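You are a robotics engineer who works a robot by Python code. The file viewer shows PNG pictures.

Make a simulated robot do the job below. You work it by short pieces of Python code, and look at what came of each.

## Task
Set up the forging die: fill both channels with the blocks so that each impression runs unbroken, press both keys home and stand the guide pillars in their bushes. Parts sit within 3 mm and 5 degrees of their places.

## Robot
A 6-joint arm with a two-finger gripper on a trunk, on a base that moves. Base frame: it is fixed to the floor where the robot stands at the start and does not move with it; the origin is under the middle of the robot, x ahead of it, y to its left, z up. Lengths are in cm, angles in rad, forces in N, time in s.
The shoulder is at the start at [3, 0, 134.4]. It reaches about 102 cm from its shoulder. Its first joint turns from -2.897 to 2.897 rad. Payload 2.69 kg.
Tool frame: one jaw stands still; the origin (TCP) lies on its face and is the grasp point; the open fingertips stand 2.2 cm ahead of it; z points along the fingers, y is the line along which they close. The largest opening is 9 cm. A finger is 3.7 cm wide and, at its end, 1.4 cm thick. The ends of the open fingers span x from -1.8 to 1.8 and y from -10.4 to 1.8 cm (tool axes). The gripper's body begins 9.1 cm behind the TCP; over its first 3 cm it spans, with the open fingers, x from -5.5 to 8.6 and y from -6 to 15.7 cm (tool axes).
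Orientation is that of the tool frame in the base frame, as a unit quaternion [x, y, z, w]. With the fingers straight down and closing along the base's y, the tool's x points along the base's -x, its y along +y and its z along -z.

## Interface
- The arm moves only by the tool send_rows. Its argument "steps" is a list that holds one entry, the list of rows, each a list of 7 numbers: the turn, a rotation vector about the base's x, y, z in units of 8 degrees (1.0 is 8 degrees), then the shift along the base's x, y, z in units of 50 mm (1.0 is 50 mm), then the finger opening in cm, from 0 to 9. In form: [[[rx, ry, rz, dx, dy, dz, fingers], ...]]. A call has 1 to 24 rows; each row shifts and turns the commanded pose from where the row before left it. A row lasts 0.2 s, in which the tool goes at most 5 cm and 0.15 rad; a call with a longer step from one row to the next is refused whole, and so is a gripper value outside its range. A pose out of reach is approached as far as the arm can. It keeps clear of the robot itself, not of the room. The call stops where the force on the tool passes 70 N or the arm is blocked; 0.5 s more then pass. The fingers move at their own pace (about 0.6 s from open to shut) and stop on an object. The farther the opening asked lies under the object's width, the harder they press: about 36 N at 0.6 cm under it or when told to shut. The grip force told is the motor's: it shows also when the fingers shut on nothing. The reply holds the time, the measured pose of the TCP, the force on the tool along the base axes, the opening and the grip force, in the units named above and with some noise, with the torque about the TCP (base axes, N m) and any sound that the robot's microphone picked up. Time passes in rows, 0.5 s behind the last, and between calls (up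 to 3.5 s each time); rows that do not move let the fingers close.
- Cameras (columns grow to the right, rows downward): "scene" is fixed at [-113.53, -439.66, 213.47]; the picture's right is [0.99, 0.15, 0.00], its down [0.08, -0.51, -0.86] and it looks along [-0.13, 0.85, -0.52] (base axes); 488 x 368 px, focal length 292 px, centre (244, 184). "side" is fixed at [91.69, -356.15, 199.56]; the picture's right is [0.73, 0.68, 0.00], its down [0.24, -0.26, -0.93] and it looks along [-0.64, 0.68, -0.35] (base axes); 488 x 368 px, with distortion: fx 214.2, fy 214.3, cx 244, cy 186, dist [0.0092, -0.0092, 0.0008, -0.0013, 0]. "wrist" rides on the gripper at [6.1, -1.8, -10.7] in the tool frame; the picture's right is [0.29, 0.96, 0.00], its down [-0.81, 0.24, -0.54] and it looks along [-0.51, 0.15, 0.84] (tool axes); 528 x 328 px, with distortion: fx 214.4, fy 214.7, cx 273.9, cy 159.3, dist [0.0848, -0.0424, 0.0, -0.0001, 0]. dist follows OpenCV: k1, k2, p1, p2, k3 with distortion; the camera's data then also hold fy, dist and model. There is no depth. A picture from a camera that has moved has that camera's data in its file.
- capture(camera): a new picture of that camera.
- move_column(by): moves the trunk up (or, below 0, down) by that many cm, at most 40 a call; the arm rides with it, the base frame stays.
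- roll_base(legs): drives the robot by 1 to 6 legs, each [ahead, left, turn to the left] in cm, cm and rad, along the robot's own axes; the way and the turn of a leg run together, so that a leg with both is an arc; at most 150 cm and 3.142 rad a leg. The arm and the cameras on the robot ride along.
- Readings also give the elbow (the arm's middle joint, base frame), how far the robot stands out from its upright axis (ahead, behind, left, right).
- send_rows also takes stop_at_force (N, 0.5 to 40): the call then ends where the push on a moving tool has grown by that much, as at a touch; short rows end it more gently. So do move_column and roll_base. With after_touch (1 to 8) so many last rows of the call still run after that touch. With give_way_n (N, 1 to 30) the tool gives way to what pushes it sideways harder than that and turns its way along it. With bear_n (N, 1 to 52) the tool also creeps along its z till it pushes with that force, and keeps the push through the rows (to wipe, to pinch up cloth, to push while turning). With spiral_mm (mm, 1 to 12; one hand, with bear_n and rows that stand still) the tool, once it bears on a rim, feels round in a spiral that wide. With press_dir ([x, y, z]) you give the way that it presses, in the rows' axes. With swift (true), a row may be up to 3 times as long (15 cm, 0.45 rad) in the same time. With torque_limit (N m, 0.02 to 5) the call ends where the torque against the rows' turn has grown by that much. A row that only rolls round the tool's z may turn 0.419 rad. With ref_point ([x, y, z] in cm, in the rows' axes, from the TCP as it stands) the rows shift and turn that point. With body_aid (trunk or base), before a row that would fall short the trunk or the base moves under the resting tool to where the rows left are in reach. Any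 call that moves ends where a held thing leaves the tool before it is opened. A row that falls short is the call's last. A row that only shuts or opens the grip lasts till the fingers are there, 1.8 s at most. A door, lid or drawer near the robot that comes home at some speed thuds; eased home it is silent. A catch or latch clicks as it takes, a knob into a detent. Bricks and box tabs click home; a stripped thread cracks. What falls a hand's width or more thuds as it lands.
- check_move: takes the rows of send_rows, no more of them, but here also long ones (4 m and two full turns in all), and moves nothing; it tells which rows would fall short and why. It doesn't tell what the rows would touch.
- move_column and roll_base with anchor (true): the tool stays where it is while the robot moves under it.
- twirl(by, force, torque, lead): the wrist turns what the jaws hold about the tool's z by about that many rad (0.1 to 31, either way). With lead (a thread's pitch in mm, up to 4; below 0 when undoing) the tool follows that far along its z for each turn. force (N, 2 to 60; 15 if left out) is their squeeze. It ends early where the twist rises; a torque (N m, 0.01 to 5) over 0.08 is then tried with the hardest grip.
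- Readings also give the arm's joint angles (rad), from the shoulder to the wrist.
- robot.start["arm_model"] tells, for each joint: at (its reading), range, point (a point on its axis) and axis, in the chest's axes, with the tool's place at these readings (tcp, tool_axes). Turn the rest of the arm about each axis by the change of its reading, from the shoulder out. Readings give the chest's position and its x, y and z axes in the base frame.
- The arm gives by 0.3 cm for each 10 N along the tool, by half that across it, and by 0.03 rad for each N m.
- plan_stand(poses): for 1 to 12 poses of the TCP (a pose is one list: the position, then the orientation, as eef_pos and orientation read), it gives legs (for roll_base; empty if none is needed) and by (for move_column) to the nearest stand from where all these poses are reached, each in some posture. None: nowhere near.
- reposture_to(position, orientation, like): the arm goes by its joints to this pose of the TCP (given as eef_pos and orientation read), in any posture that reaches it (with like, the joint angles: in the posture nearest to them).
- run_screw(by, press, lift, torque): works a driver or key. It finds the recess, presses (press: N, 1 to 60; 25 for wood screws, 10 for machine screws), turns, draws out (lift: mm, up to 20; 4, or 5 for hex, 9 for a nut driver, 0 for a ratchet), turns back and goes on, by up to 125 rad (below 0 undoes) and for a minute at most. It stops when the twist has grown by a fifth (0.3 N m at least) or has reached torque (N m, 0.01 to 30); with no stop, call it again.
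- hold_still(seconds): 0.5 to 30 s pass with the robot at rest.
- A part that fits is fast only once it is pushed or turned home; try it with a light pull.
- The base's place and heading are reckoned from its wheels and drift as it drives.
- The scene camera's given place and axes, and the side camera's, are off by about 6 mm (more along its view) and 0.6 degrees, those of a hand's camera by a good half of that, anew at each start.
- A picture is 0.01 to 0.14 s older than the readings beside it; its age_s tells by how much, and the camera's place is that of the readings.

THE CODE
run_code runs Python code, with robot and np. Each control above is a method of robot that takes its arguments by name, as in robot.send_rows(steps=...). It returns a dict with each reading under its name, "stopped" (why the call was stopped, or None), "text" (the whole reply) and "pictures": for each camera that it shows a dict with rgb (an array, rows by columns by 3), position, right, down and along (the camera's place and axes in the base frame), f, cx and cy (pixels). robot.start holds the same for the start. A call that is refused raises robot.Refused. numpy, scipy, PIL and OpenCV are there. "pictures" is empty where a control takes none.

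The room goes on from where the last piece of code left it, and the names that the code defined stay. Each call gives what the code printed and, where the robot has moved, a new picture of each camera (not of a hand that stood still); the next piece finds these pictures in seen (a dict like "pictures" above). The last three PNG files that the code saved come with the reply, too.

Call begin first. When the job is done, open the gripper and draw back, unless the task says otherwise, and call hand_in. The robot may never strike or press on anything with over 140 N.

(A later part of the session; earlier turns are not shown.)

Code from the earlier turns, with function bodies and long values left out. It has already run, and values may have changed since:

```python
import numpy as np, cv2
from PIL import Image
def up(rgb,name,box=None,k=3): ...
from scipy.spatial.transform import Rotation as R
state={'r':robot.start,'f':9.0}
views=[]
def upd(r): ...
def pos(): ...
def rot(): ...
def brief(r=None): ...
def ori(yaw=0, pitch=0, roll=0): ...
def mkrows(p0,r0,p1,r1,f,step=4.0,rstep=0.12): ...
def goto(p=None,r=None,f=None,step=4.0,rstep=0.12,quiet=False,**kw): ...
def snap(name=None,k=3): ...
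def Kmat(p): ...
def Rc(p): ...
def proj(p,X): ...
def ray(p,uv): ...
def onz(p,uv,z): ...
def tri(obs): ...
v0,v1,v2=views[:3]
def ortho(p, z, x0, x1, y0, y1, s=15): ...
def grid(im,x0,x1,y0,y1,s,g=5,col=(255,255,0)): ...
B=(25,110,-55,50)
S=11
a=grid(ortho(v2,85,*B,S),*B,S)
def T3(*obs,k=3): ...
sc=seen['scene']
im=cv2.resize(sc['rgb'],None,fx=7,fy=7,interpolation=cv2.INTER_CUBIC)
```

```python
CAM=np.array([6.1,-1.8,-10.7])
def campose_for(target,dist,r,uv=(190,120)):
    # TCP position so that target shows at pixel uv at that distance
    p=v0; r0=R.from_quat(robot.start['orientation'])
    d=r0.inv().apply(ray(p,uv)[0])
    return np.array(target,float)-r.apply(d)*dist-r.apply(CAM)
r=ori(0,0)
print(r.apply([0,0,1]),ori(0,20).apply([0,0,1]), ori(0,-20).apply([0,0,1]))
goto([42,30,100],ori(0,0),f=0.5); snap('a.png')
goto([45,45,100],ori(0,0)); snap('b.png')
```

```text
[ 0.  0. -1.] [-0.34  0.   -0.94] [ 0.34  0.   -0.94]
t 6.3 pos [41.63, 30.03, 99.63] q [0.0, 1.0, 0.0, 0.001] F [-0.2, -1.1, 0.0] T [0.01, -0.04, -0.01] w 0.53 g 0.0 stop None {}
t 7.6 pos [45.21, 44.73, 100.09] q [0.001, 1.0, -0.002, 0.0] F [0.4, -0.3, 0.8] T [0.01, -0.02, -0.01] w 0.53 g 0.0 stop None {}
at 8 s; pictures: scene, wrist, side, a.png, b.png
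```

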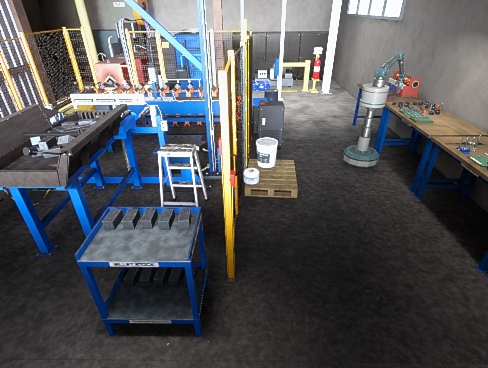

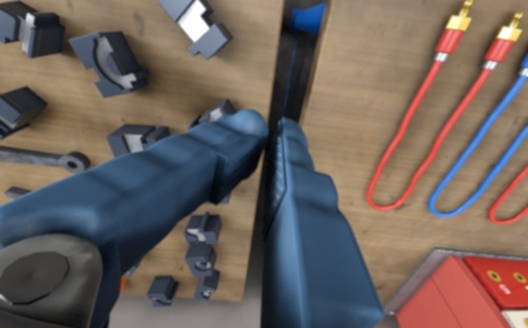

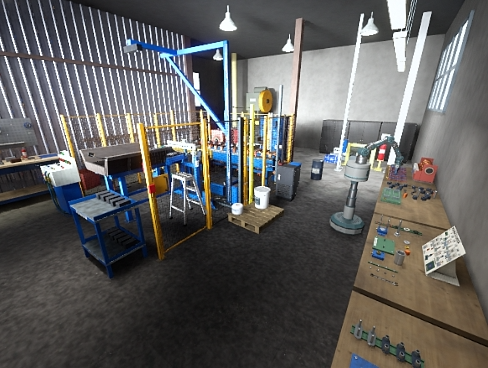

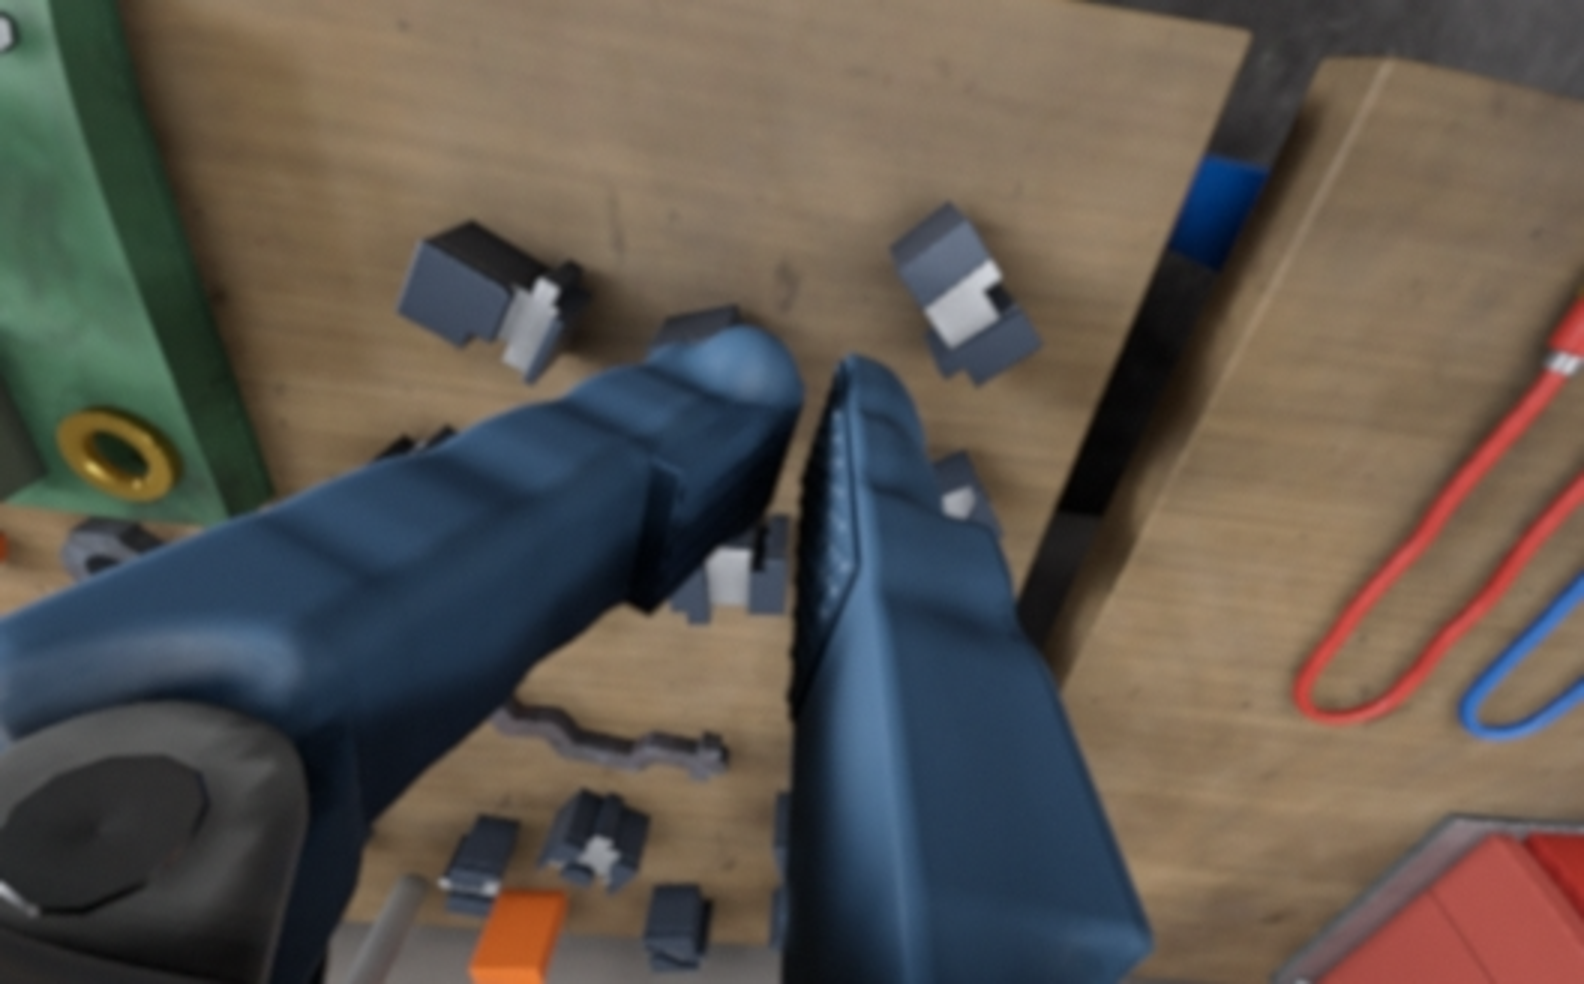

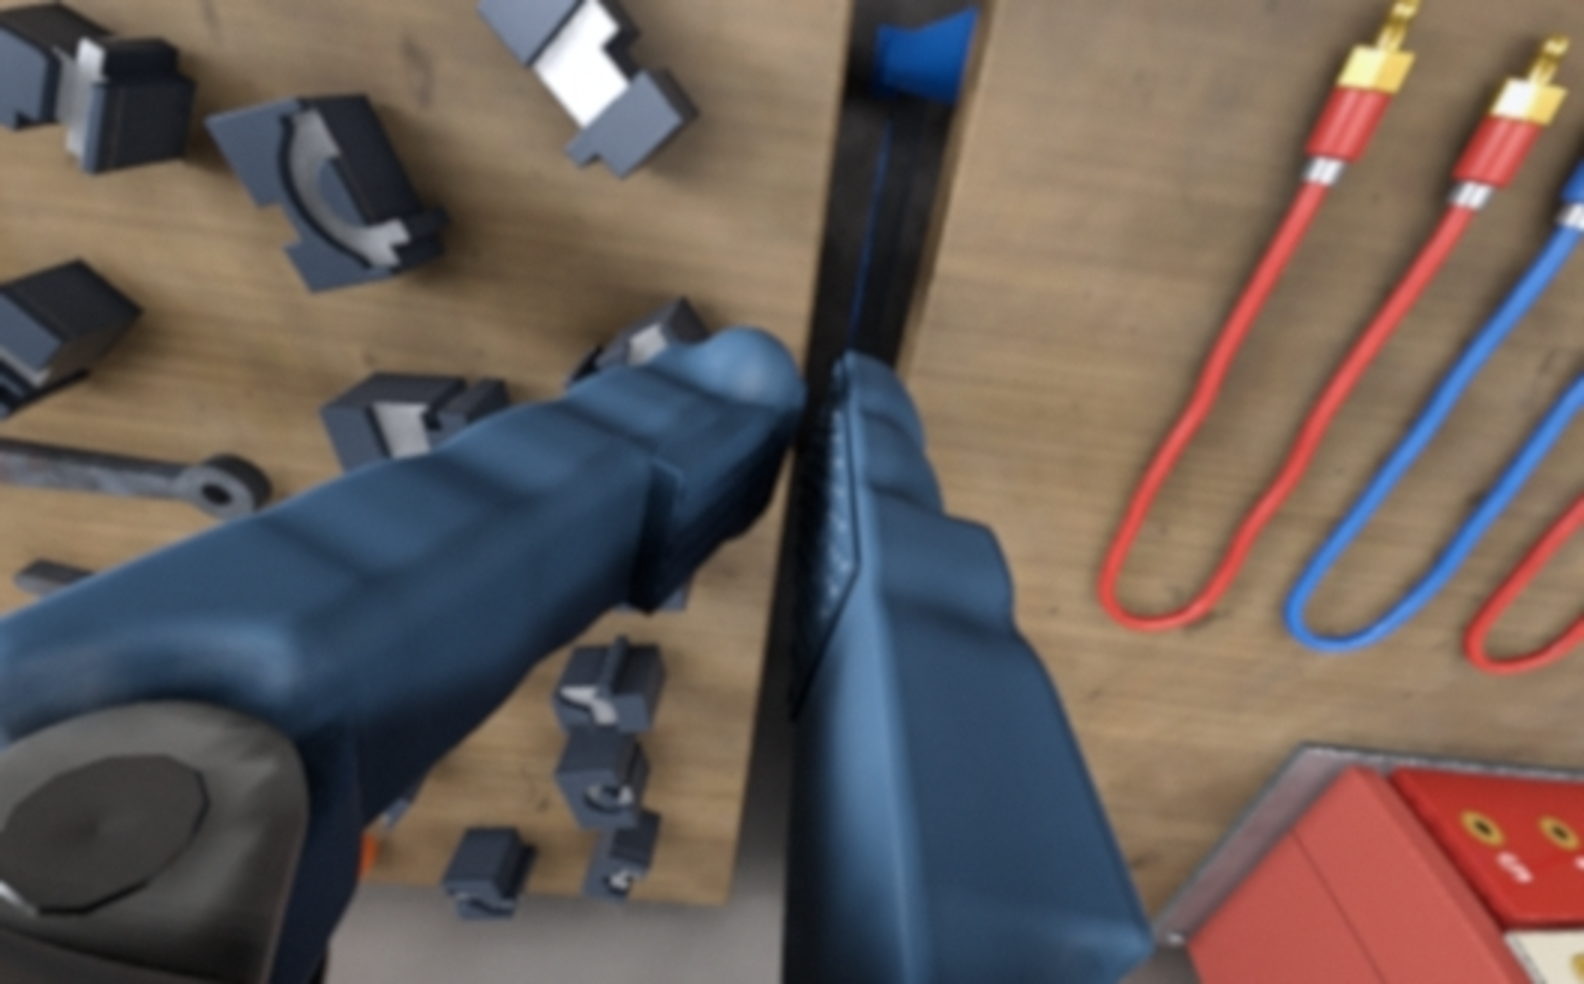

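```python
goto([42,15,115],ori(0,0),f=9)
r=upd(robot.roll_base(legs=[[19,4,0.0]],stop_at_force=10)); print(r['text'])
snap('a.png')
```

```text
t 10.0 pos [41.95, 14.95, 115.32] q [0.0, 1.0, 0.003, -0.002] F [0.0, 0.9, -0.2] T [0.0, 0.04, -0.01] w 8.99 g 0.1 stop None {}
time: 14.6
eef_pos: [61.29, 18.86, 115.27]
orientation: [0.001, 1.0, 0.001, -0.003]
ft_force: [0.1, 0.2, -0.5]
wrist_torque: [-0.02, 0.03, -0.03]
width: 8.99
grip_force: 0.2
joint angles: [-0.367, 0.41, 0.0, 2.222, 0.009, 0.511, 0.36]
elbow: [40.8, 10.81, 170.24]
trunk travel left (down, up): [-41.3, 12.7]
robot x, y, heading: [19.62, 3.84, -0.005]
stands out: [49.0, 27.0, 32.1, 27.0]
chest position: [19.64, 3.93, 134.43]
chest axes: [[1.0, -0.0022, -0.0026], [0.0022, 1.0, -0.0007], [0.0026, 0.0007, 1.0]]
at 15 s; pictures: scene, wrist, side, a.png
```

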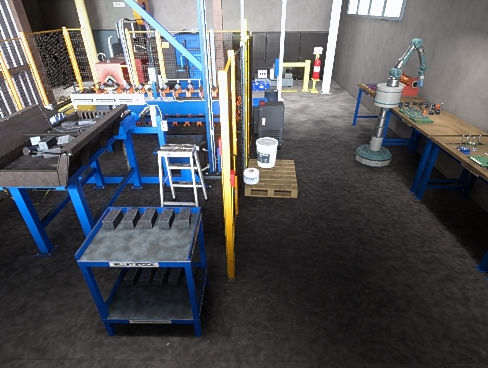

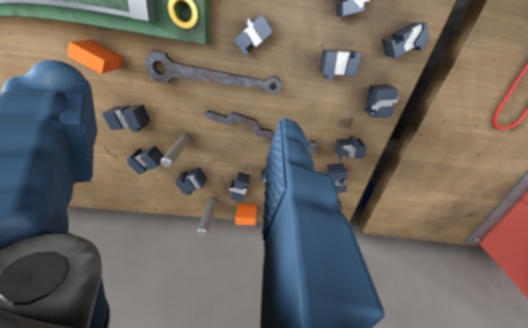

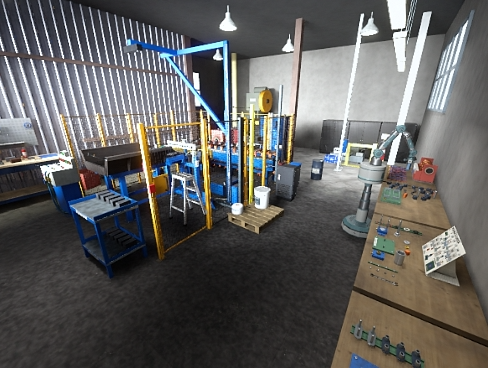

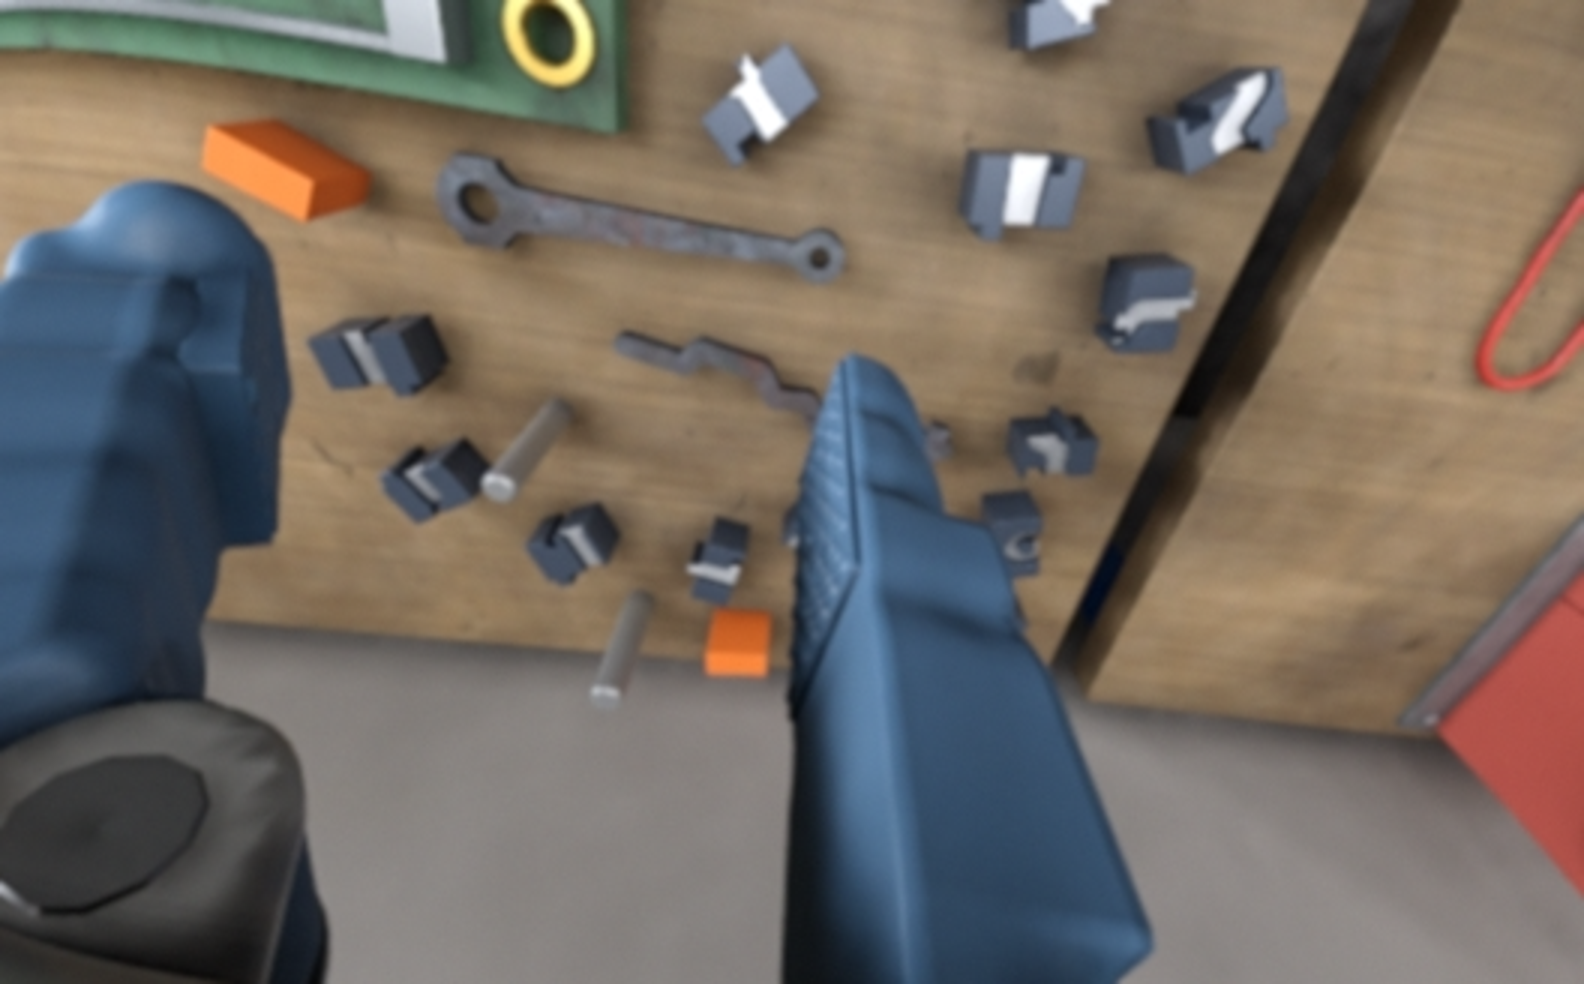

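```python
for i in range(3):
    r=robot.capture(camera='wrist'); p=r['pictures']['wrist']; print(list(r.keys())[:6],r.get('eef_pos'),p['position'],p['right']*100,p['along']*100)
goto([65,10,105],ori(0,0))
for i in range(3):
    brief(upd(robot.hold_still(seconds=0.5)))
for i in range(3):
    brief(upd(robot.send_rows(steps=[[[0,0,0,0,0,0,9]]])))
for i in range(3):
    brief(upd(robot.send_rows(steps=[[[0,0,0,0.02,0,0,9]]])))
print(state['r']['pictures'].keys())
```

```text
['stopped', 'text', 'taken', 'pictures'] None [ 55.27  16.84 126.04] [-28.61  95.82   0.51] [ 50.91  15.65 -84.64]
['stopped', 'text', 'taken', 'pictures'] None [ 55.27  16.84 126.04] [-28.61  95.82   0.51] [ 50.91  15.65 -84.64]
['stopped', 'text', 'taken', 'pictures'] None [ 55.27  16.84 126.04] [-28.61  95.82   0.51] [ 50.91  15.65 -84.64]
t 15.8 pos [65.03, 10.03, 105.18] q [0.001, 1.0, 0.001, -0.002] F [-0.9, -0.1, 0.1] T [0.01, 0.0, -0.01] w 8.99 g 0.1 stop None {}
t 16.3 pos [65.05, 10.04, 105.16] q [0.001, 1.0, -0.001, 0.0] F [0.0, 0.4, -0.1] T [0.0, 0.04, -0.02] w 8.99 g 0.0 stop None {}
t 16.8 pos [65.05, 10.05, 105.16] q [0.001, 1.0, -0.001, 0.0] F [0.5, 0.7, -0.1] T [0.01, -0.01, 0.01] w 8.99 g 0.0 stop None {}
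t 17.3 pos [65.05, 10.05, 105.16] q [0.001, 1.0, -0.001, 0.0] F [0.8, -0.1, 0.3] T [0.0, 0.02, 0.0] w 8.99 g 0.0 stop None {}
t 17.6 pos [65.04, 10.05, 105.16] q [0.001, 1.0, -0.001, 0.0] F [-0.1, 0.0, -1.0] T [0.03, -0.01, 0.02] w 8.99 g 0.0 stop None {}
t 17.9 pos [65.04, 10.05, 105.16] q [0.001, 1.0, -0.001, 0.0] F [0.3, 0.5, -0.1] T [-0.01, -0.03, 0.0] w 8.99 g 0.1 stop None {}
t 18.2 pos [65.04, 10.05, 105.16] q [0.001, 1.0, -0.001, 0.0] F [0.2, 0.1, 0.5] T [0.01, 0.02, 0.02] w 8.99 g 0.0 stop None {}
t 18.9 pos [65.15, 9.93, 105.2] q [0.001, 1.0, -0.001, 0.0] F [-0.3, 0.7, -0.2] T [0.02, 0.0, -0.03] w 8.99 g 0.1 stop None {}
t 19.4 pos [65.23, 10.02, 105.03] q [0.001, 1.0, -0.001, 0.0] F [-0.5, -0.1, 0.2] T [-0.04, -0.01, 0.03] w 8.99 g 0.0 stop None {}
t 19.9 pos [65.28, 9.92, 105.09] q [0.001, 1.0, -0.001, 0.0] F [0.4, 0.2, 0.4] T [0.0, -0.01, -0.01] w 8.99 g 0.1 stop None {}
dict_keys([])
at 20 s; pictures: scene, wrist, side
```

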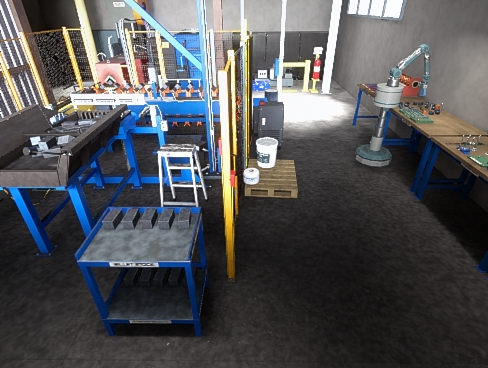

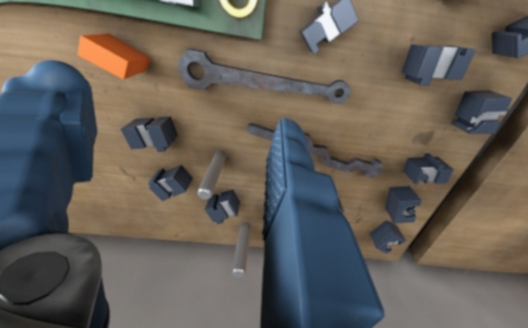

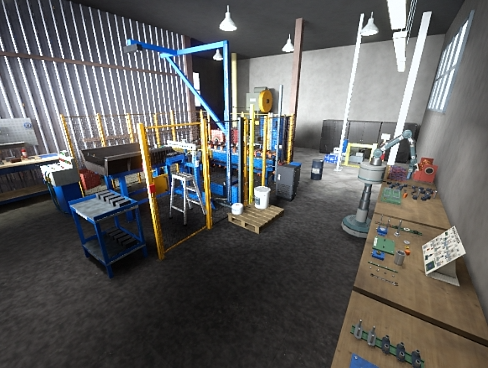

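```python
state['cp']=np.array([65.33,10.0,105.1]); state['cr']=ori(0,0)
def sync():
    state['cp']=pos(); state['cr']=rot()
def goto(p=None,r=None,f=None,step=4.0,rstep=0.12,quiet=False,settle=0,check=True,**kw):
    if f is not None: state['f']=f
    p=state['cp'].copy() if p is None else np.array(p,float); r=state['cr'] if r is None else r
    rows=mkrows(state['cp'],state['cr'],p,r,state['f'],step,rstep)
    if check and len(rows)<=24:
        c=robot.check_move(steps=[rows])
        state['chk']=c
        if 'short' in c['text'] and not c['text'].startswith('no row'): 
            pass
    rows+= [[0,0,0,0,0,0,state['f']]]*settle
    for i in range(0,len(rows),24):
        res=upd(robot.send_rows(steps=[rows[i:i+24]],**kw))
        if res['stopped']: break
    if res['stopped']: sync()
    else: state['cp']=p; state['cr']=r
    e=pos()-p; er=np.degrees((rot()*r.inv()).as_rotvec())
    if not quiet or res['stopped'] or np.linalg.norm(e)>0.5:
        print('pos',pos(),'err',e,'rerr',er,'F',res['ft_force'],'T',res['wrist_torque'],'w',res['width'],'g',res['grip_force'],'stop',res['stopped'])
    extra=[l for l in res['text'].split('\n') if any(w in l.lower() for w in ('sound','heard','short','click','thud'))]
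    if extra: print(extra)
    return res
def chk(p,r):
    d=np.array(p,float)-state['cp']; rv=(r*state['cr'].inv()).as_rotvec()
    return robot.check_move(steps=[[list(map(float,list(np.degrees(rv)/8)+list(d/5)+[state['f']]))]])
print(chk([80,0,100],ori(0,10)))
print(chk([97.7,12.8,91],ori(0,0))['text'])
print(chk([93,33,86],ori(0,0))['text'])
print(chk([87,40,86],ori(0,0))['text'])
print(chk([47,-6,88],ori(98,0))['text'])
print(chk([47,-6,88],ori(-82,0))['text'])
```

```text
{'stopped': None, 'text': 'every row is in reach', 'every row is in reach': '', 'pictures': {}}
every row is in reach
would fall short: row 1 (row 1: the arm is stretched; short by 2.0 cm and 0.0 rad; the last pose is in reach with the trunk moved by -10.0 cm; with body_aid the robot looks for a place from which the rows are in reach)
every row is in reach
would fall short: row 1 (row 1: the arm would meet the robot's body; short by 7.5 cm and 0.419 rad; the last pose is in reach with the trunk moved by -40.0 cm; with body_aid the robot looks for a place from which the rows are in reach)
every row is in reach
at 20 s; pictures: scene, wrist, side
```

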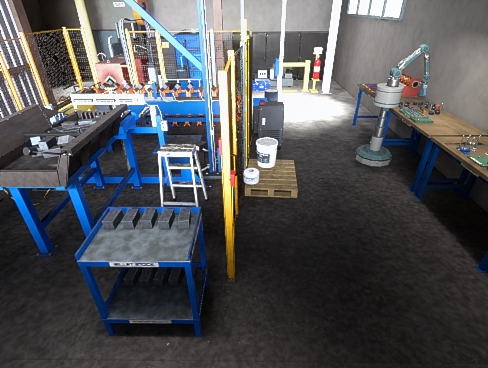

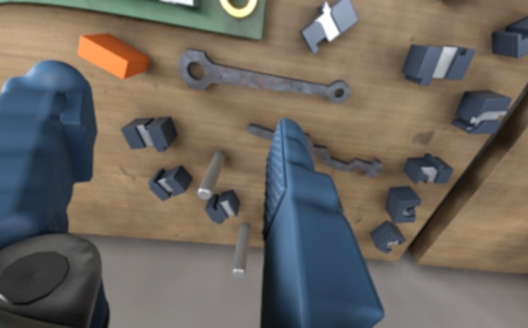

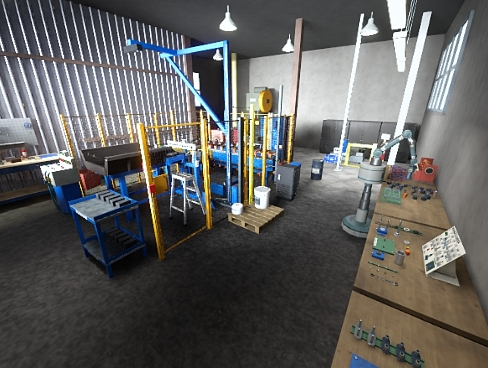

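```python
def snap(name=None,k=3,n=3,tag=None):
    ims=[]
    for i in range(n):
        p=dict(robot.capture(camera='wrist')['pictures']['wrist']); ims.append(p['rgb'].astype(np.float32))
    p['rgb']=np.clip(np.mean(ims,0)+.5,0,255).astype(np.uint8)
    p['tcp']=pos(); p['q']=rot().as_quat(); p['cp']=state['cp'].copy(); p['cq']=state['cr'].as_quat(); p['tag']=tag; p['w']=state['r']['width']; p['id']=len(views)
    p['joints']=state['r']['joint angles']
    views.append(p)
    if name: up(p['rgb'],name,None,k)
    return p
def above(xy,yaw,pitch,tz,off=(0,0)):
    r=ori(yaw,pitch); c=r.apply(CAM)
    return np.array([xy[0]+off[0]-c[0],xy[1]+off[1]-c[1],tz]),r
def safe_goto(p,r,**kw):
    t=chk(p,r)['text']
    if t!='every row is in reach': print('NO',p,t); return None
    return goto(p,r,**kw)
blk={1:(41,36),2:(47,18),3:(48,27),4:(51,39),5:(57.5,14.5),6:(57.5,29.5),7:(61,39),8:(71,38),9:(79,39),10:(88,40),11:(93,33),12:(83,26),13:(88,18),14:(89,7),15:(86,-3),16:(77,-6)}
bv={}
def tile(ims,cols):
    h,w=ims[0].shape[:2]; rows=-(-len(ims)//cols); o=np.zeros((rows*h,cols*w,3),np.uint8)
    for i,m in enumerate(ims): o[i//cols*h:(i//cols+1)*h,i%cols*w:(i%cols+1)*w]=m
    return o
def bcrop(p,xy,z=86.5,h=4.5,s=45,lab=''):
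    b=(xy[0]-h,xy[0]+h,xy[1]-h,xy[1]+h)
    im=grid(ortho(p,z,*b,s)[:int(2*h*s),:int(2*h*s)],*b,s,g=2); cv2.putText(im,str(lab),(40,60),0,1,(255,0,0),2); return im
goto([60,20,102],ori(0,10),quiet=True)
for k in (5,2,3,1,4,6,7):
    p,r=above(blk[k],0,12,94,off=(0,1.5))
    if safe_goto(p,r,settle=2) : bv[k]=[snap(tag=k)]
Image.fromarray(tile([bcrop(bv[k][0],blk[k],lab=k) for k in sorted(bv)],4)).save('a.png')
up(bv[5][0]['rgb'],'b.png')
```

```text
pos [61.2  17.77 94.2 ] err [-0.04 -0.03  0.2 ] rerr [0.01 0.06 0.11] F [0.3, 0.3, 0.0] T [-0.02, 0.0, 0.0] w 8.99 g 0.0 stop None
pos [50.81 21.14 94.02] err [ 0.07 -0.16  0.02] rerr [-0.1  -0.07  0.13] F [0.8, -0.3, 0.9] T [0.02, 0.01, 0.01] w 8.99 g 0.1 stop None
pos [51.8  30.12 94.04] err [ 0.06 -0.18  0.04] rerr [-0.23  0.06  0.02] F [-0.9, -0.2, 0.1] T [-0.03, 0.02, 0.03] w 8.99 g 0.0 stop None
pos [44.76 39.59 94.02] err [0.02 0.29 0.02] rerr [-0.11  0.05  0.01] F [0.8, -0.5, 0.4] T [-0.01, 0.02, -0.01] w 8.99 g 0.1 stop None
pos [54.9  42.09 93.97] err [ 0.16 -0.21 -0.03] rerr [0.01 0.06 0.11] F [0.1, -0.4, -0.6] T [0.0, 0.02, 0.04] w 8.99 g 0.0 stop None
pos [61.31 32.6  93.63] err [ 0.07 -0.2  -0.37] rerr [0.01 0.06 0.11] F [-0.9, -0.7, 0.1] T [-0.02, -0.02, 0.03] w 8.99 g 0.1 stop None
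pos [64.7  42.28 94.04] err [-0.04 -0.02  0.04] rerr [-0.09  0.06  0.24] F [-0.5, -0.1, -0.4] T [0.03, 0.02, -0.02] w 8.99 g 0.0 stop None
at 30 s; pictures: scene, wrist, side, a.png, b.png
```

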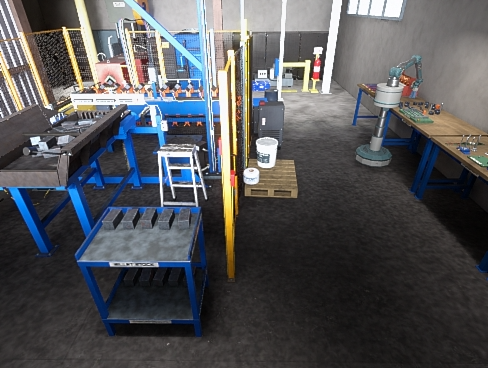

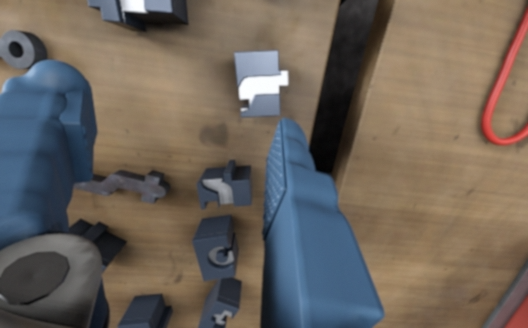

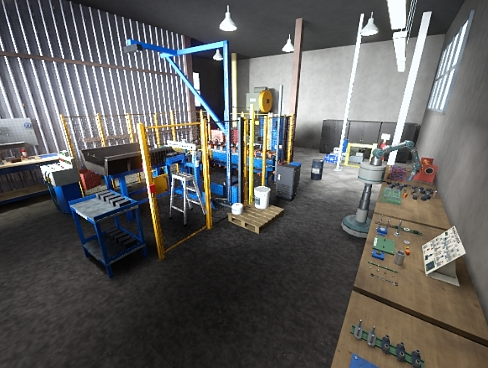

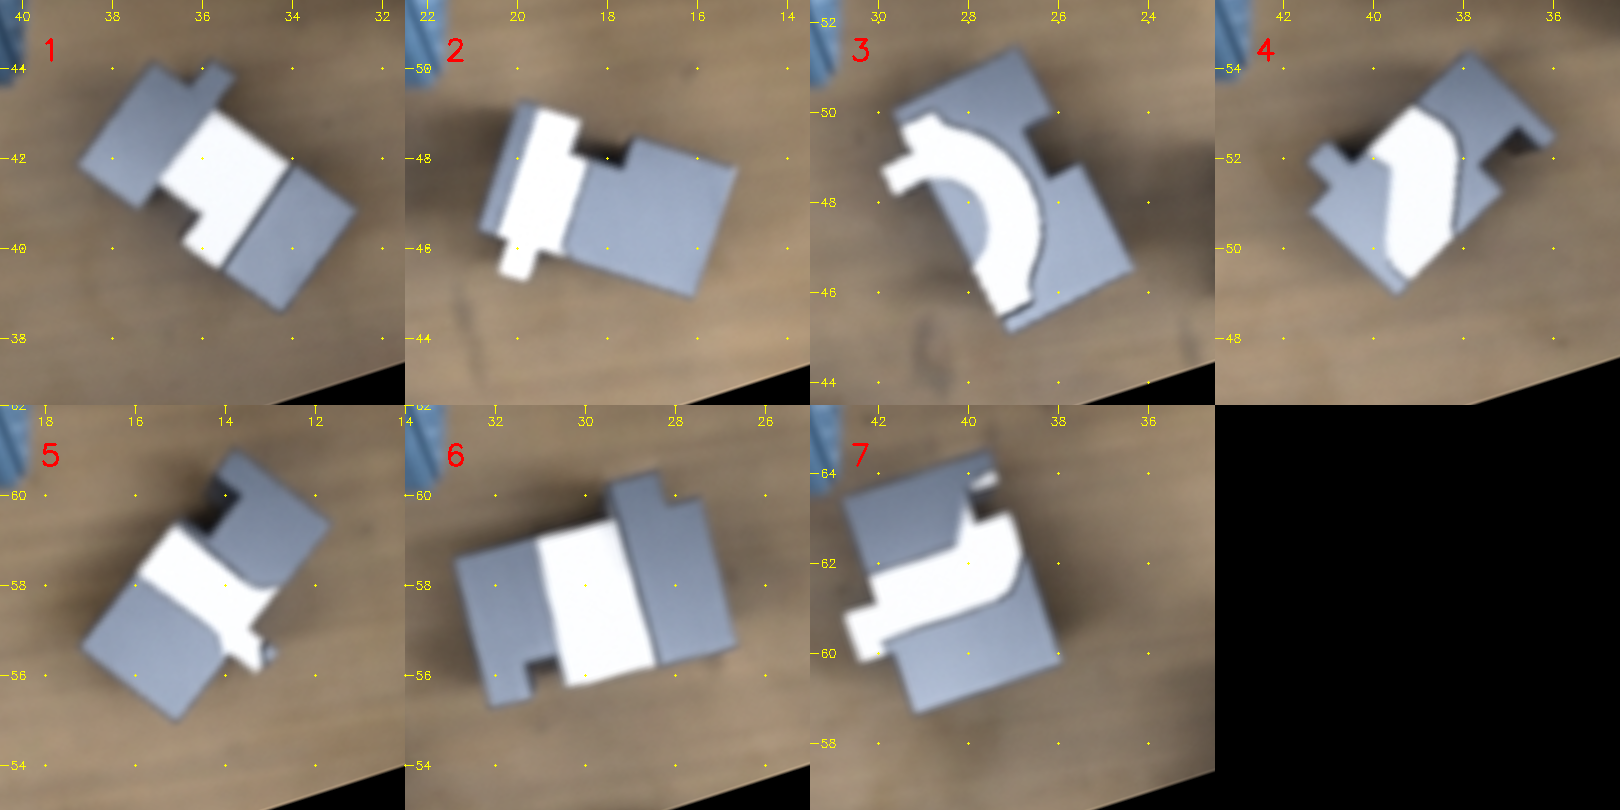

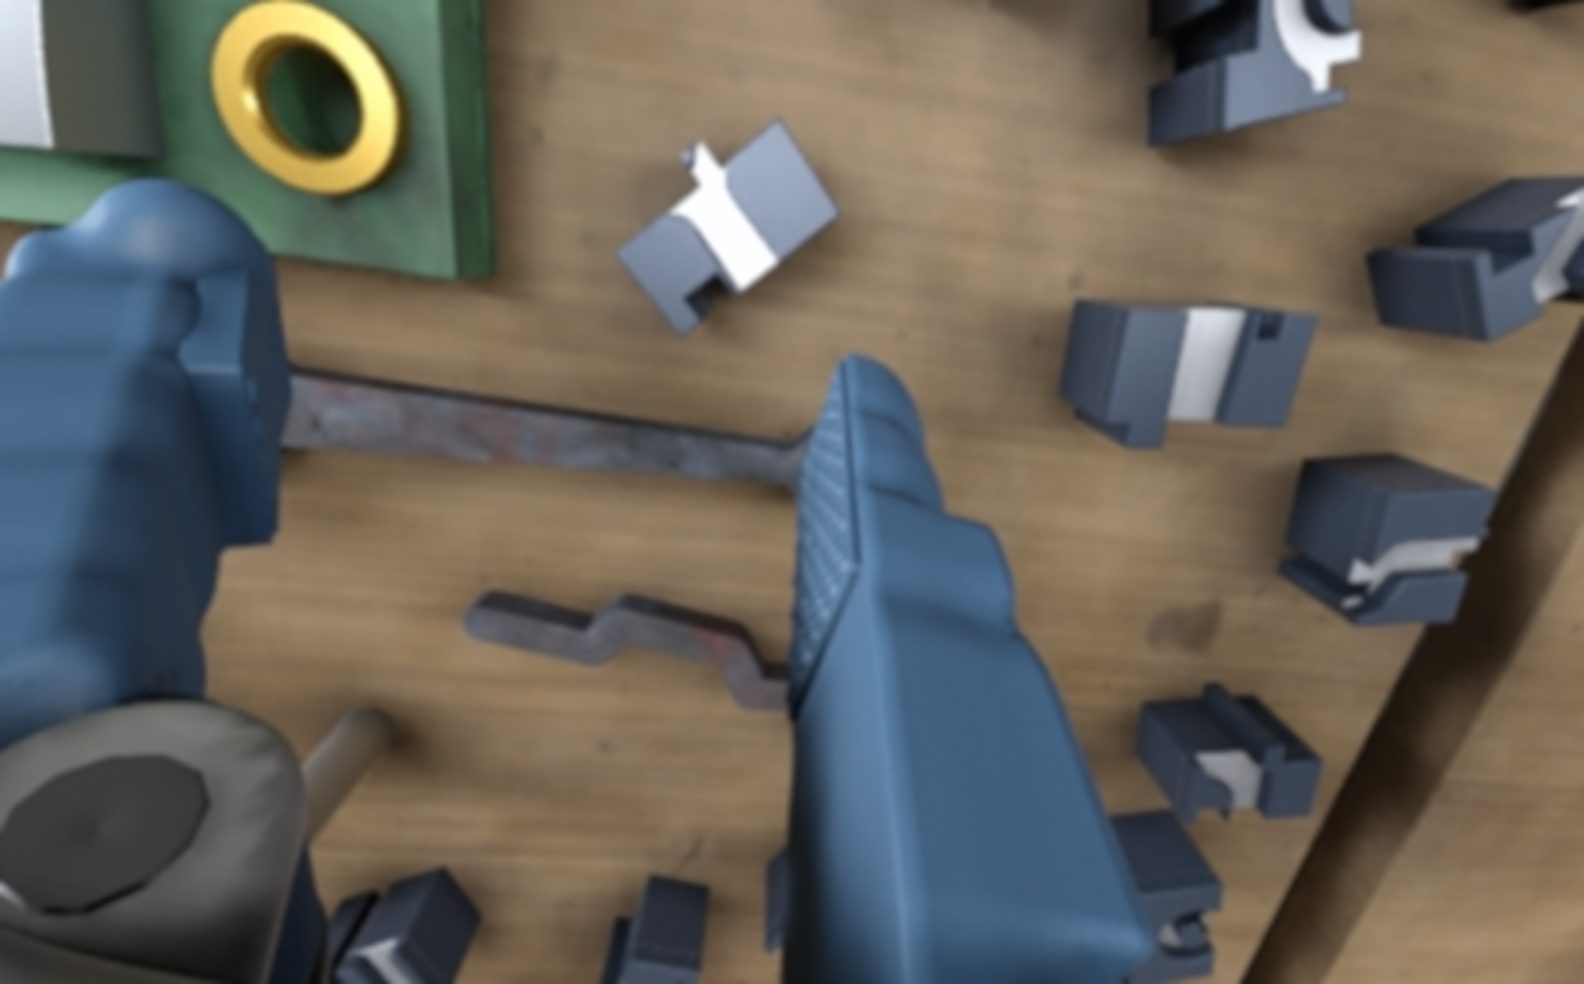

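```python
for k,yaw,tz in ((8,0,94),(9,20,94),(10,60,95),(11,70,98),(12,60,98)):
    p,r=above(blk[k],yaw,12,tz,off=(-1,0.5))
    if safe_goto(p,r,settle=2,f=6 if k in(10,11) else 9) : bv[k]=[snap(tag=k)]
goto(state['cp']+[0,0,1.5],quiet=True)
for k,yaw,tz in ((13,60,99),(14,60,99),(15,40,99),(16,0,99)):
    p,r=above(blk[k],yaw,12,tz,off=(-1,0.5))
    if safe_goto(p,r,settle=2,f=9) : bv[k]=[snap(tag=k)]
Image.fromarray(tile([bcrop(bv[k][0],blk[k],lab=k) for k in sorted(bv) if k>7],4)).save('a.png')
up(bv[13][0]['rgb'],'b.png')
```

```text
pos [73.84 40.17 93.9 ] err [ 0.1  -0.13 -0.1 ] rerr [0.01 0.06 0.11] F [-0.6, -0.3, 0.3] T [-0.03, 0.0, -0.03] w 8.99 g 0.1 stop None
pos [81.   42.43 93.82] err [ 0.1  -0.04 -0.18] rerr [-0.26  0.2  -0.05] F [-0.9, 0.9, -0.2] T [-0.01, -0.02, -0.03] w 8.99 g 0.0 stop None
NO [87.31 44.64 95.  ] would fall short: row 1 (row 1: the arm is stretched; short by 5.0 cm and 0.506 rad; no clear posture reaches the last pose from here; it does with the base 7.1 cm ahead and 7.1 to the left; it does with the tool turned by [0.454, -0.262, 0.0] rad about the base axes; with body_aid the robot looks for a place from which the rows are in reach)
NO [91.59 37.63 98.  ] would fall short: row 1 (row 1: the arm is stretched; short by 8.4 cm and 0.576 rad; no clear posture reaches the last pose from here; it does with the base 10.0 cm ahead and 0.0 to the left; it does with the tool turned by [0.227, -0.471, 0.07] rad about the base axes; with body_aid the robot looks for a place from which the rows are in reach)
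pos [82.38 30.69 97.81] err [ 0.07  0.05 -0.19] rerr [ 0.25  0.07 -0.09] F [0.1, 0.2, 0.5] T [0.02, -0.02, -0.05] w 8.99 g 0.0 stop None
pos [87.29 22.68 98.99] err [-0.02  0.04 -0.01] rerr [ 0.25  0.07 -0.09] F [0.5, -0.1, 0.3] T [0.02, -0.01, -0.02] w 8.99 g 0.1 stop None
pos [88.32 11.52 98.92] err [ 0.01 -0.12 -0.08] rerr [ 0.47 -0.07 -0.09] F [-0.4, 0.7, 1.0] T [0.01, 0.01, -0.02] w 8.99 g 0.2 stop None
pos [86.78  1.32 98.92] err [ 0.07  0.04 -0.08] rerr [ 0.24 -0.07 -0.05] F [-0.3, 0.5, -0.2] T [0.02, 0.02, 0.01] w 8.99 g 0.2 stop None
pos [79.8  -3.88 98.84] err [ 0.06 -0.18 -0.16] rerr [ 0.   -0.18  0.  ] F [0.1, -0.6, 0.0] T [-0.01, 0.01, -0.03] w 8.99 g 0.1 stop None
at 43 s; pictures: scene, wrist, side, a.png, b.png
```

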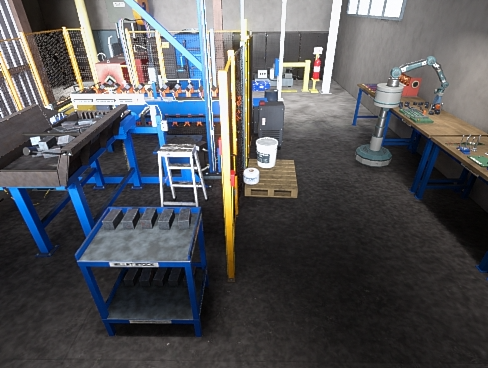

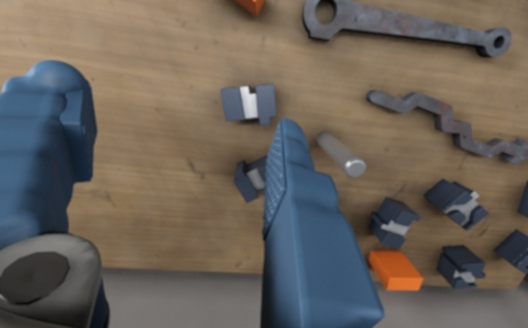

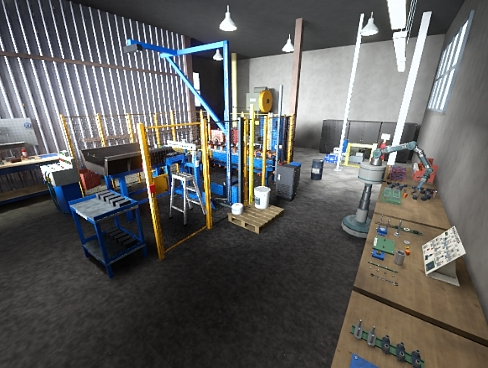

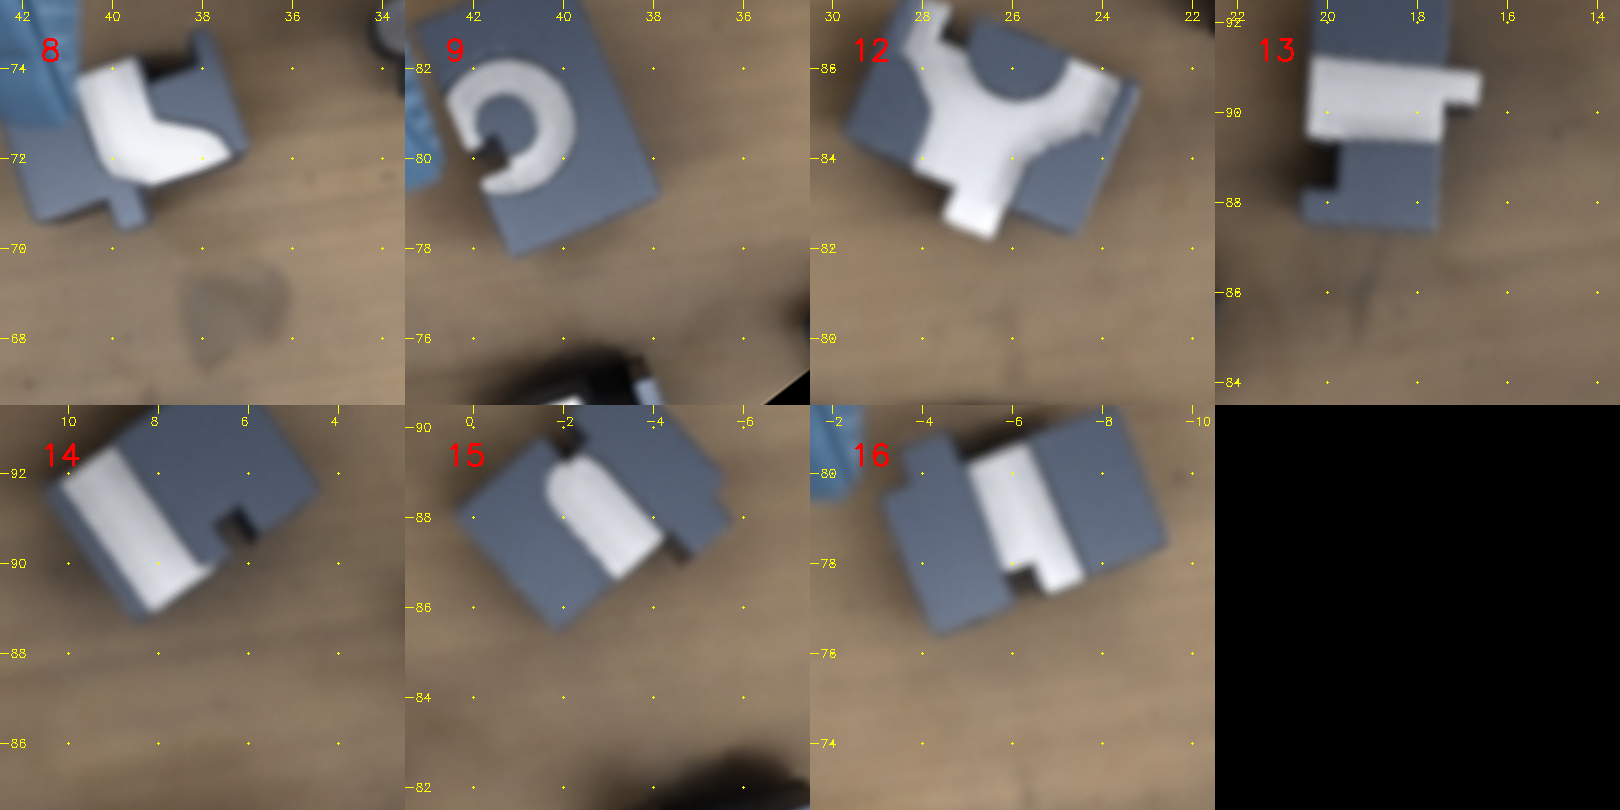

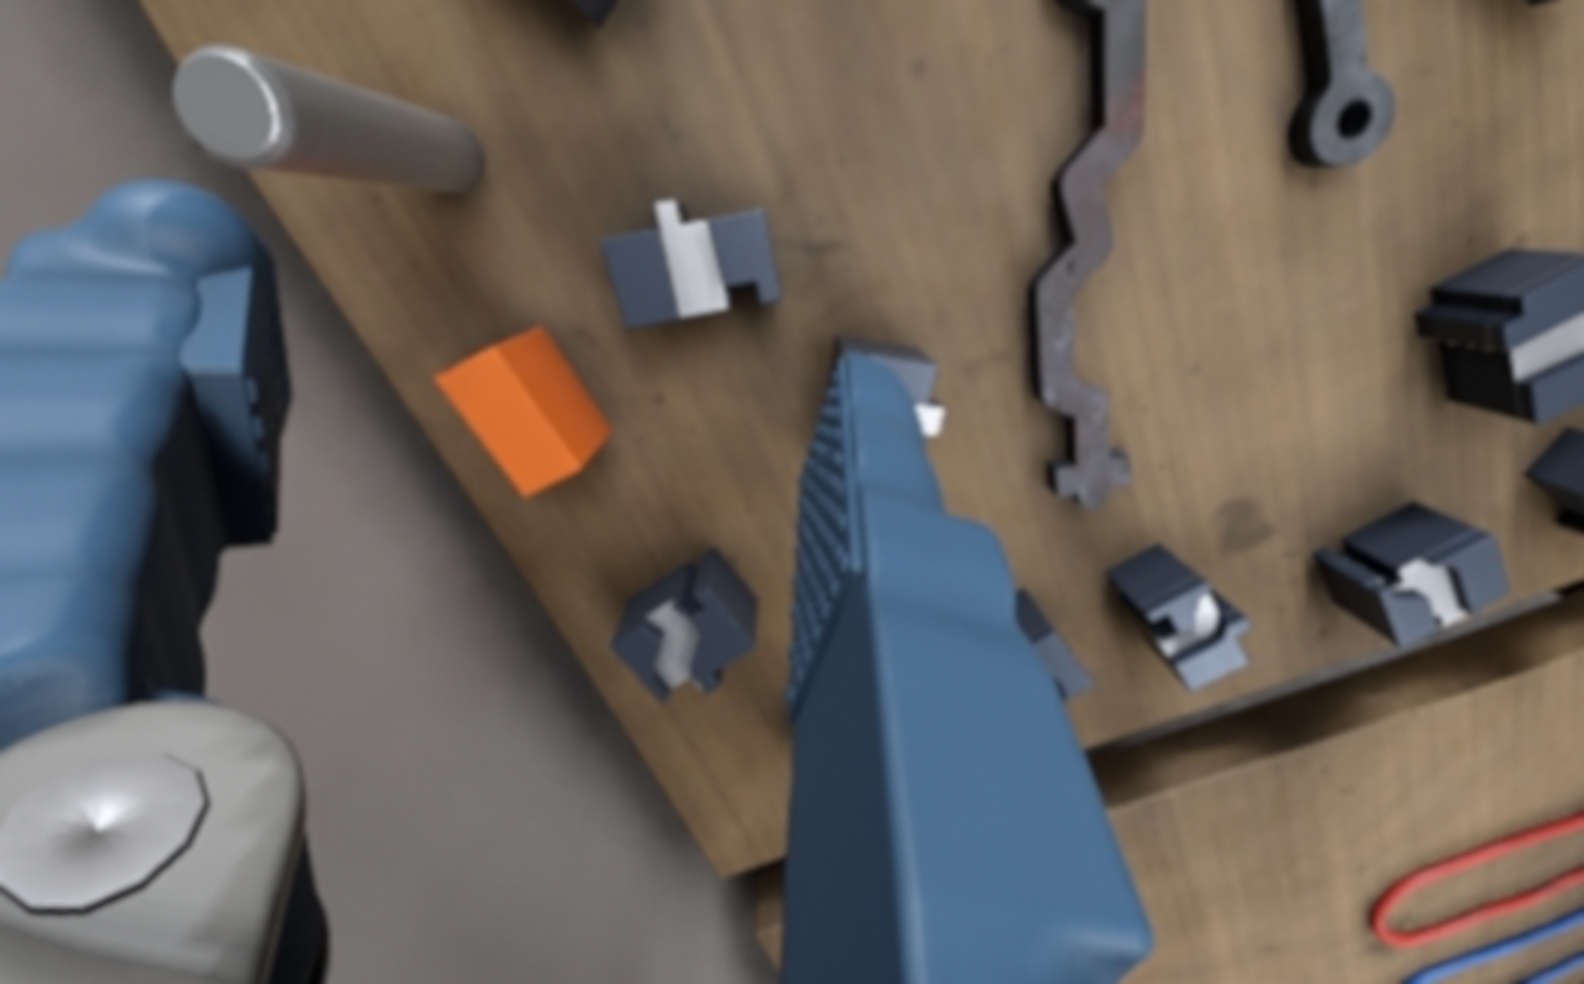

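```python
def lean(r,xy,a):
    sh=np.array(state['r']['chest position'][:2])+[2.7,0]; d=np.array(xy[:2])-sh; d/=np.linalg.norm(d)
    return R.from_rotvec(np.radians(a)*np.array([d[1],-d[0],0]))*r
blk.update({8:(72.7,39.5),9:(80.8,40.5),10:(90,41),11:(95.5,33.5),12:(85,26.5),13:(90.3,19),14:(91.5,7.5),15:(88,-2.7),16:(79,-6.3)})
goto([80,25,102],ori(60,5),quiet=True)
r=lean(ori(90,10),(90,40),8)
if safe_goto([88.5,40,99],r,settle=2,f=7): bv[11]=[snap(tag=11)]
if safe_goto([87,46,98],r,settle=2,f=7): bv[10]=[snap(tag=10)]
Image.fromarray(tile([bcrop(bv[k][0],blk[k],lab=k) for k in range(8,17)],4)).save('a.png')
up(bv[11][0]['rgb'],'b.png')
goto([74,18,103],ori(0,15),f=9,settle=2); pf=snap('c.png')
```

```text
pos [88.55 39.84 98.81] err [ 0.05 -0.16 -0.19] rerr [0.06 0.22 0.04] F [-0.4, -0.6, 0.4] T [-0.01, 0.01, -0.04] w 7.01 g 0.0 stop None
pos [86.96 45.86 97.79] err [-0.04 -0.14 -0.21] rerr [ 0.15  0.14 -0.03] F [-0.3, -0.4, -0.1] T [0.01, 0.03, -0.03] w 7.01 g 0.0 stop None
pos [ 74.    17.86 102.99] err [ 0.   -0.14 -0.01] rerr [ 0.11 -0.05 -0.01] F [0.0, -0.7, -0.5] T [0.01, 0.0, 0.02] w 8.98 g 0.1 stop None
at 53 s; pictures: scene, wrist, side, a.png, b.png, c.png
```

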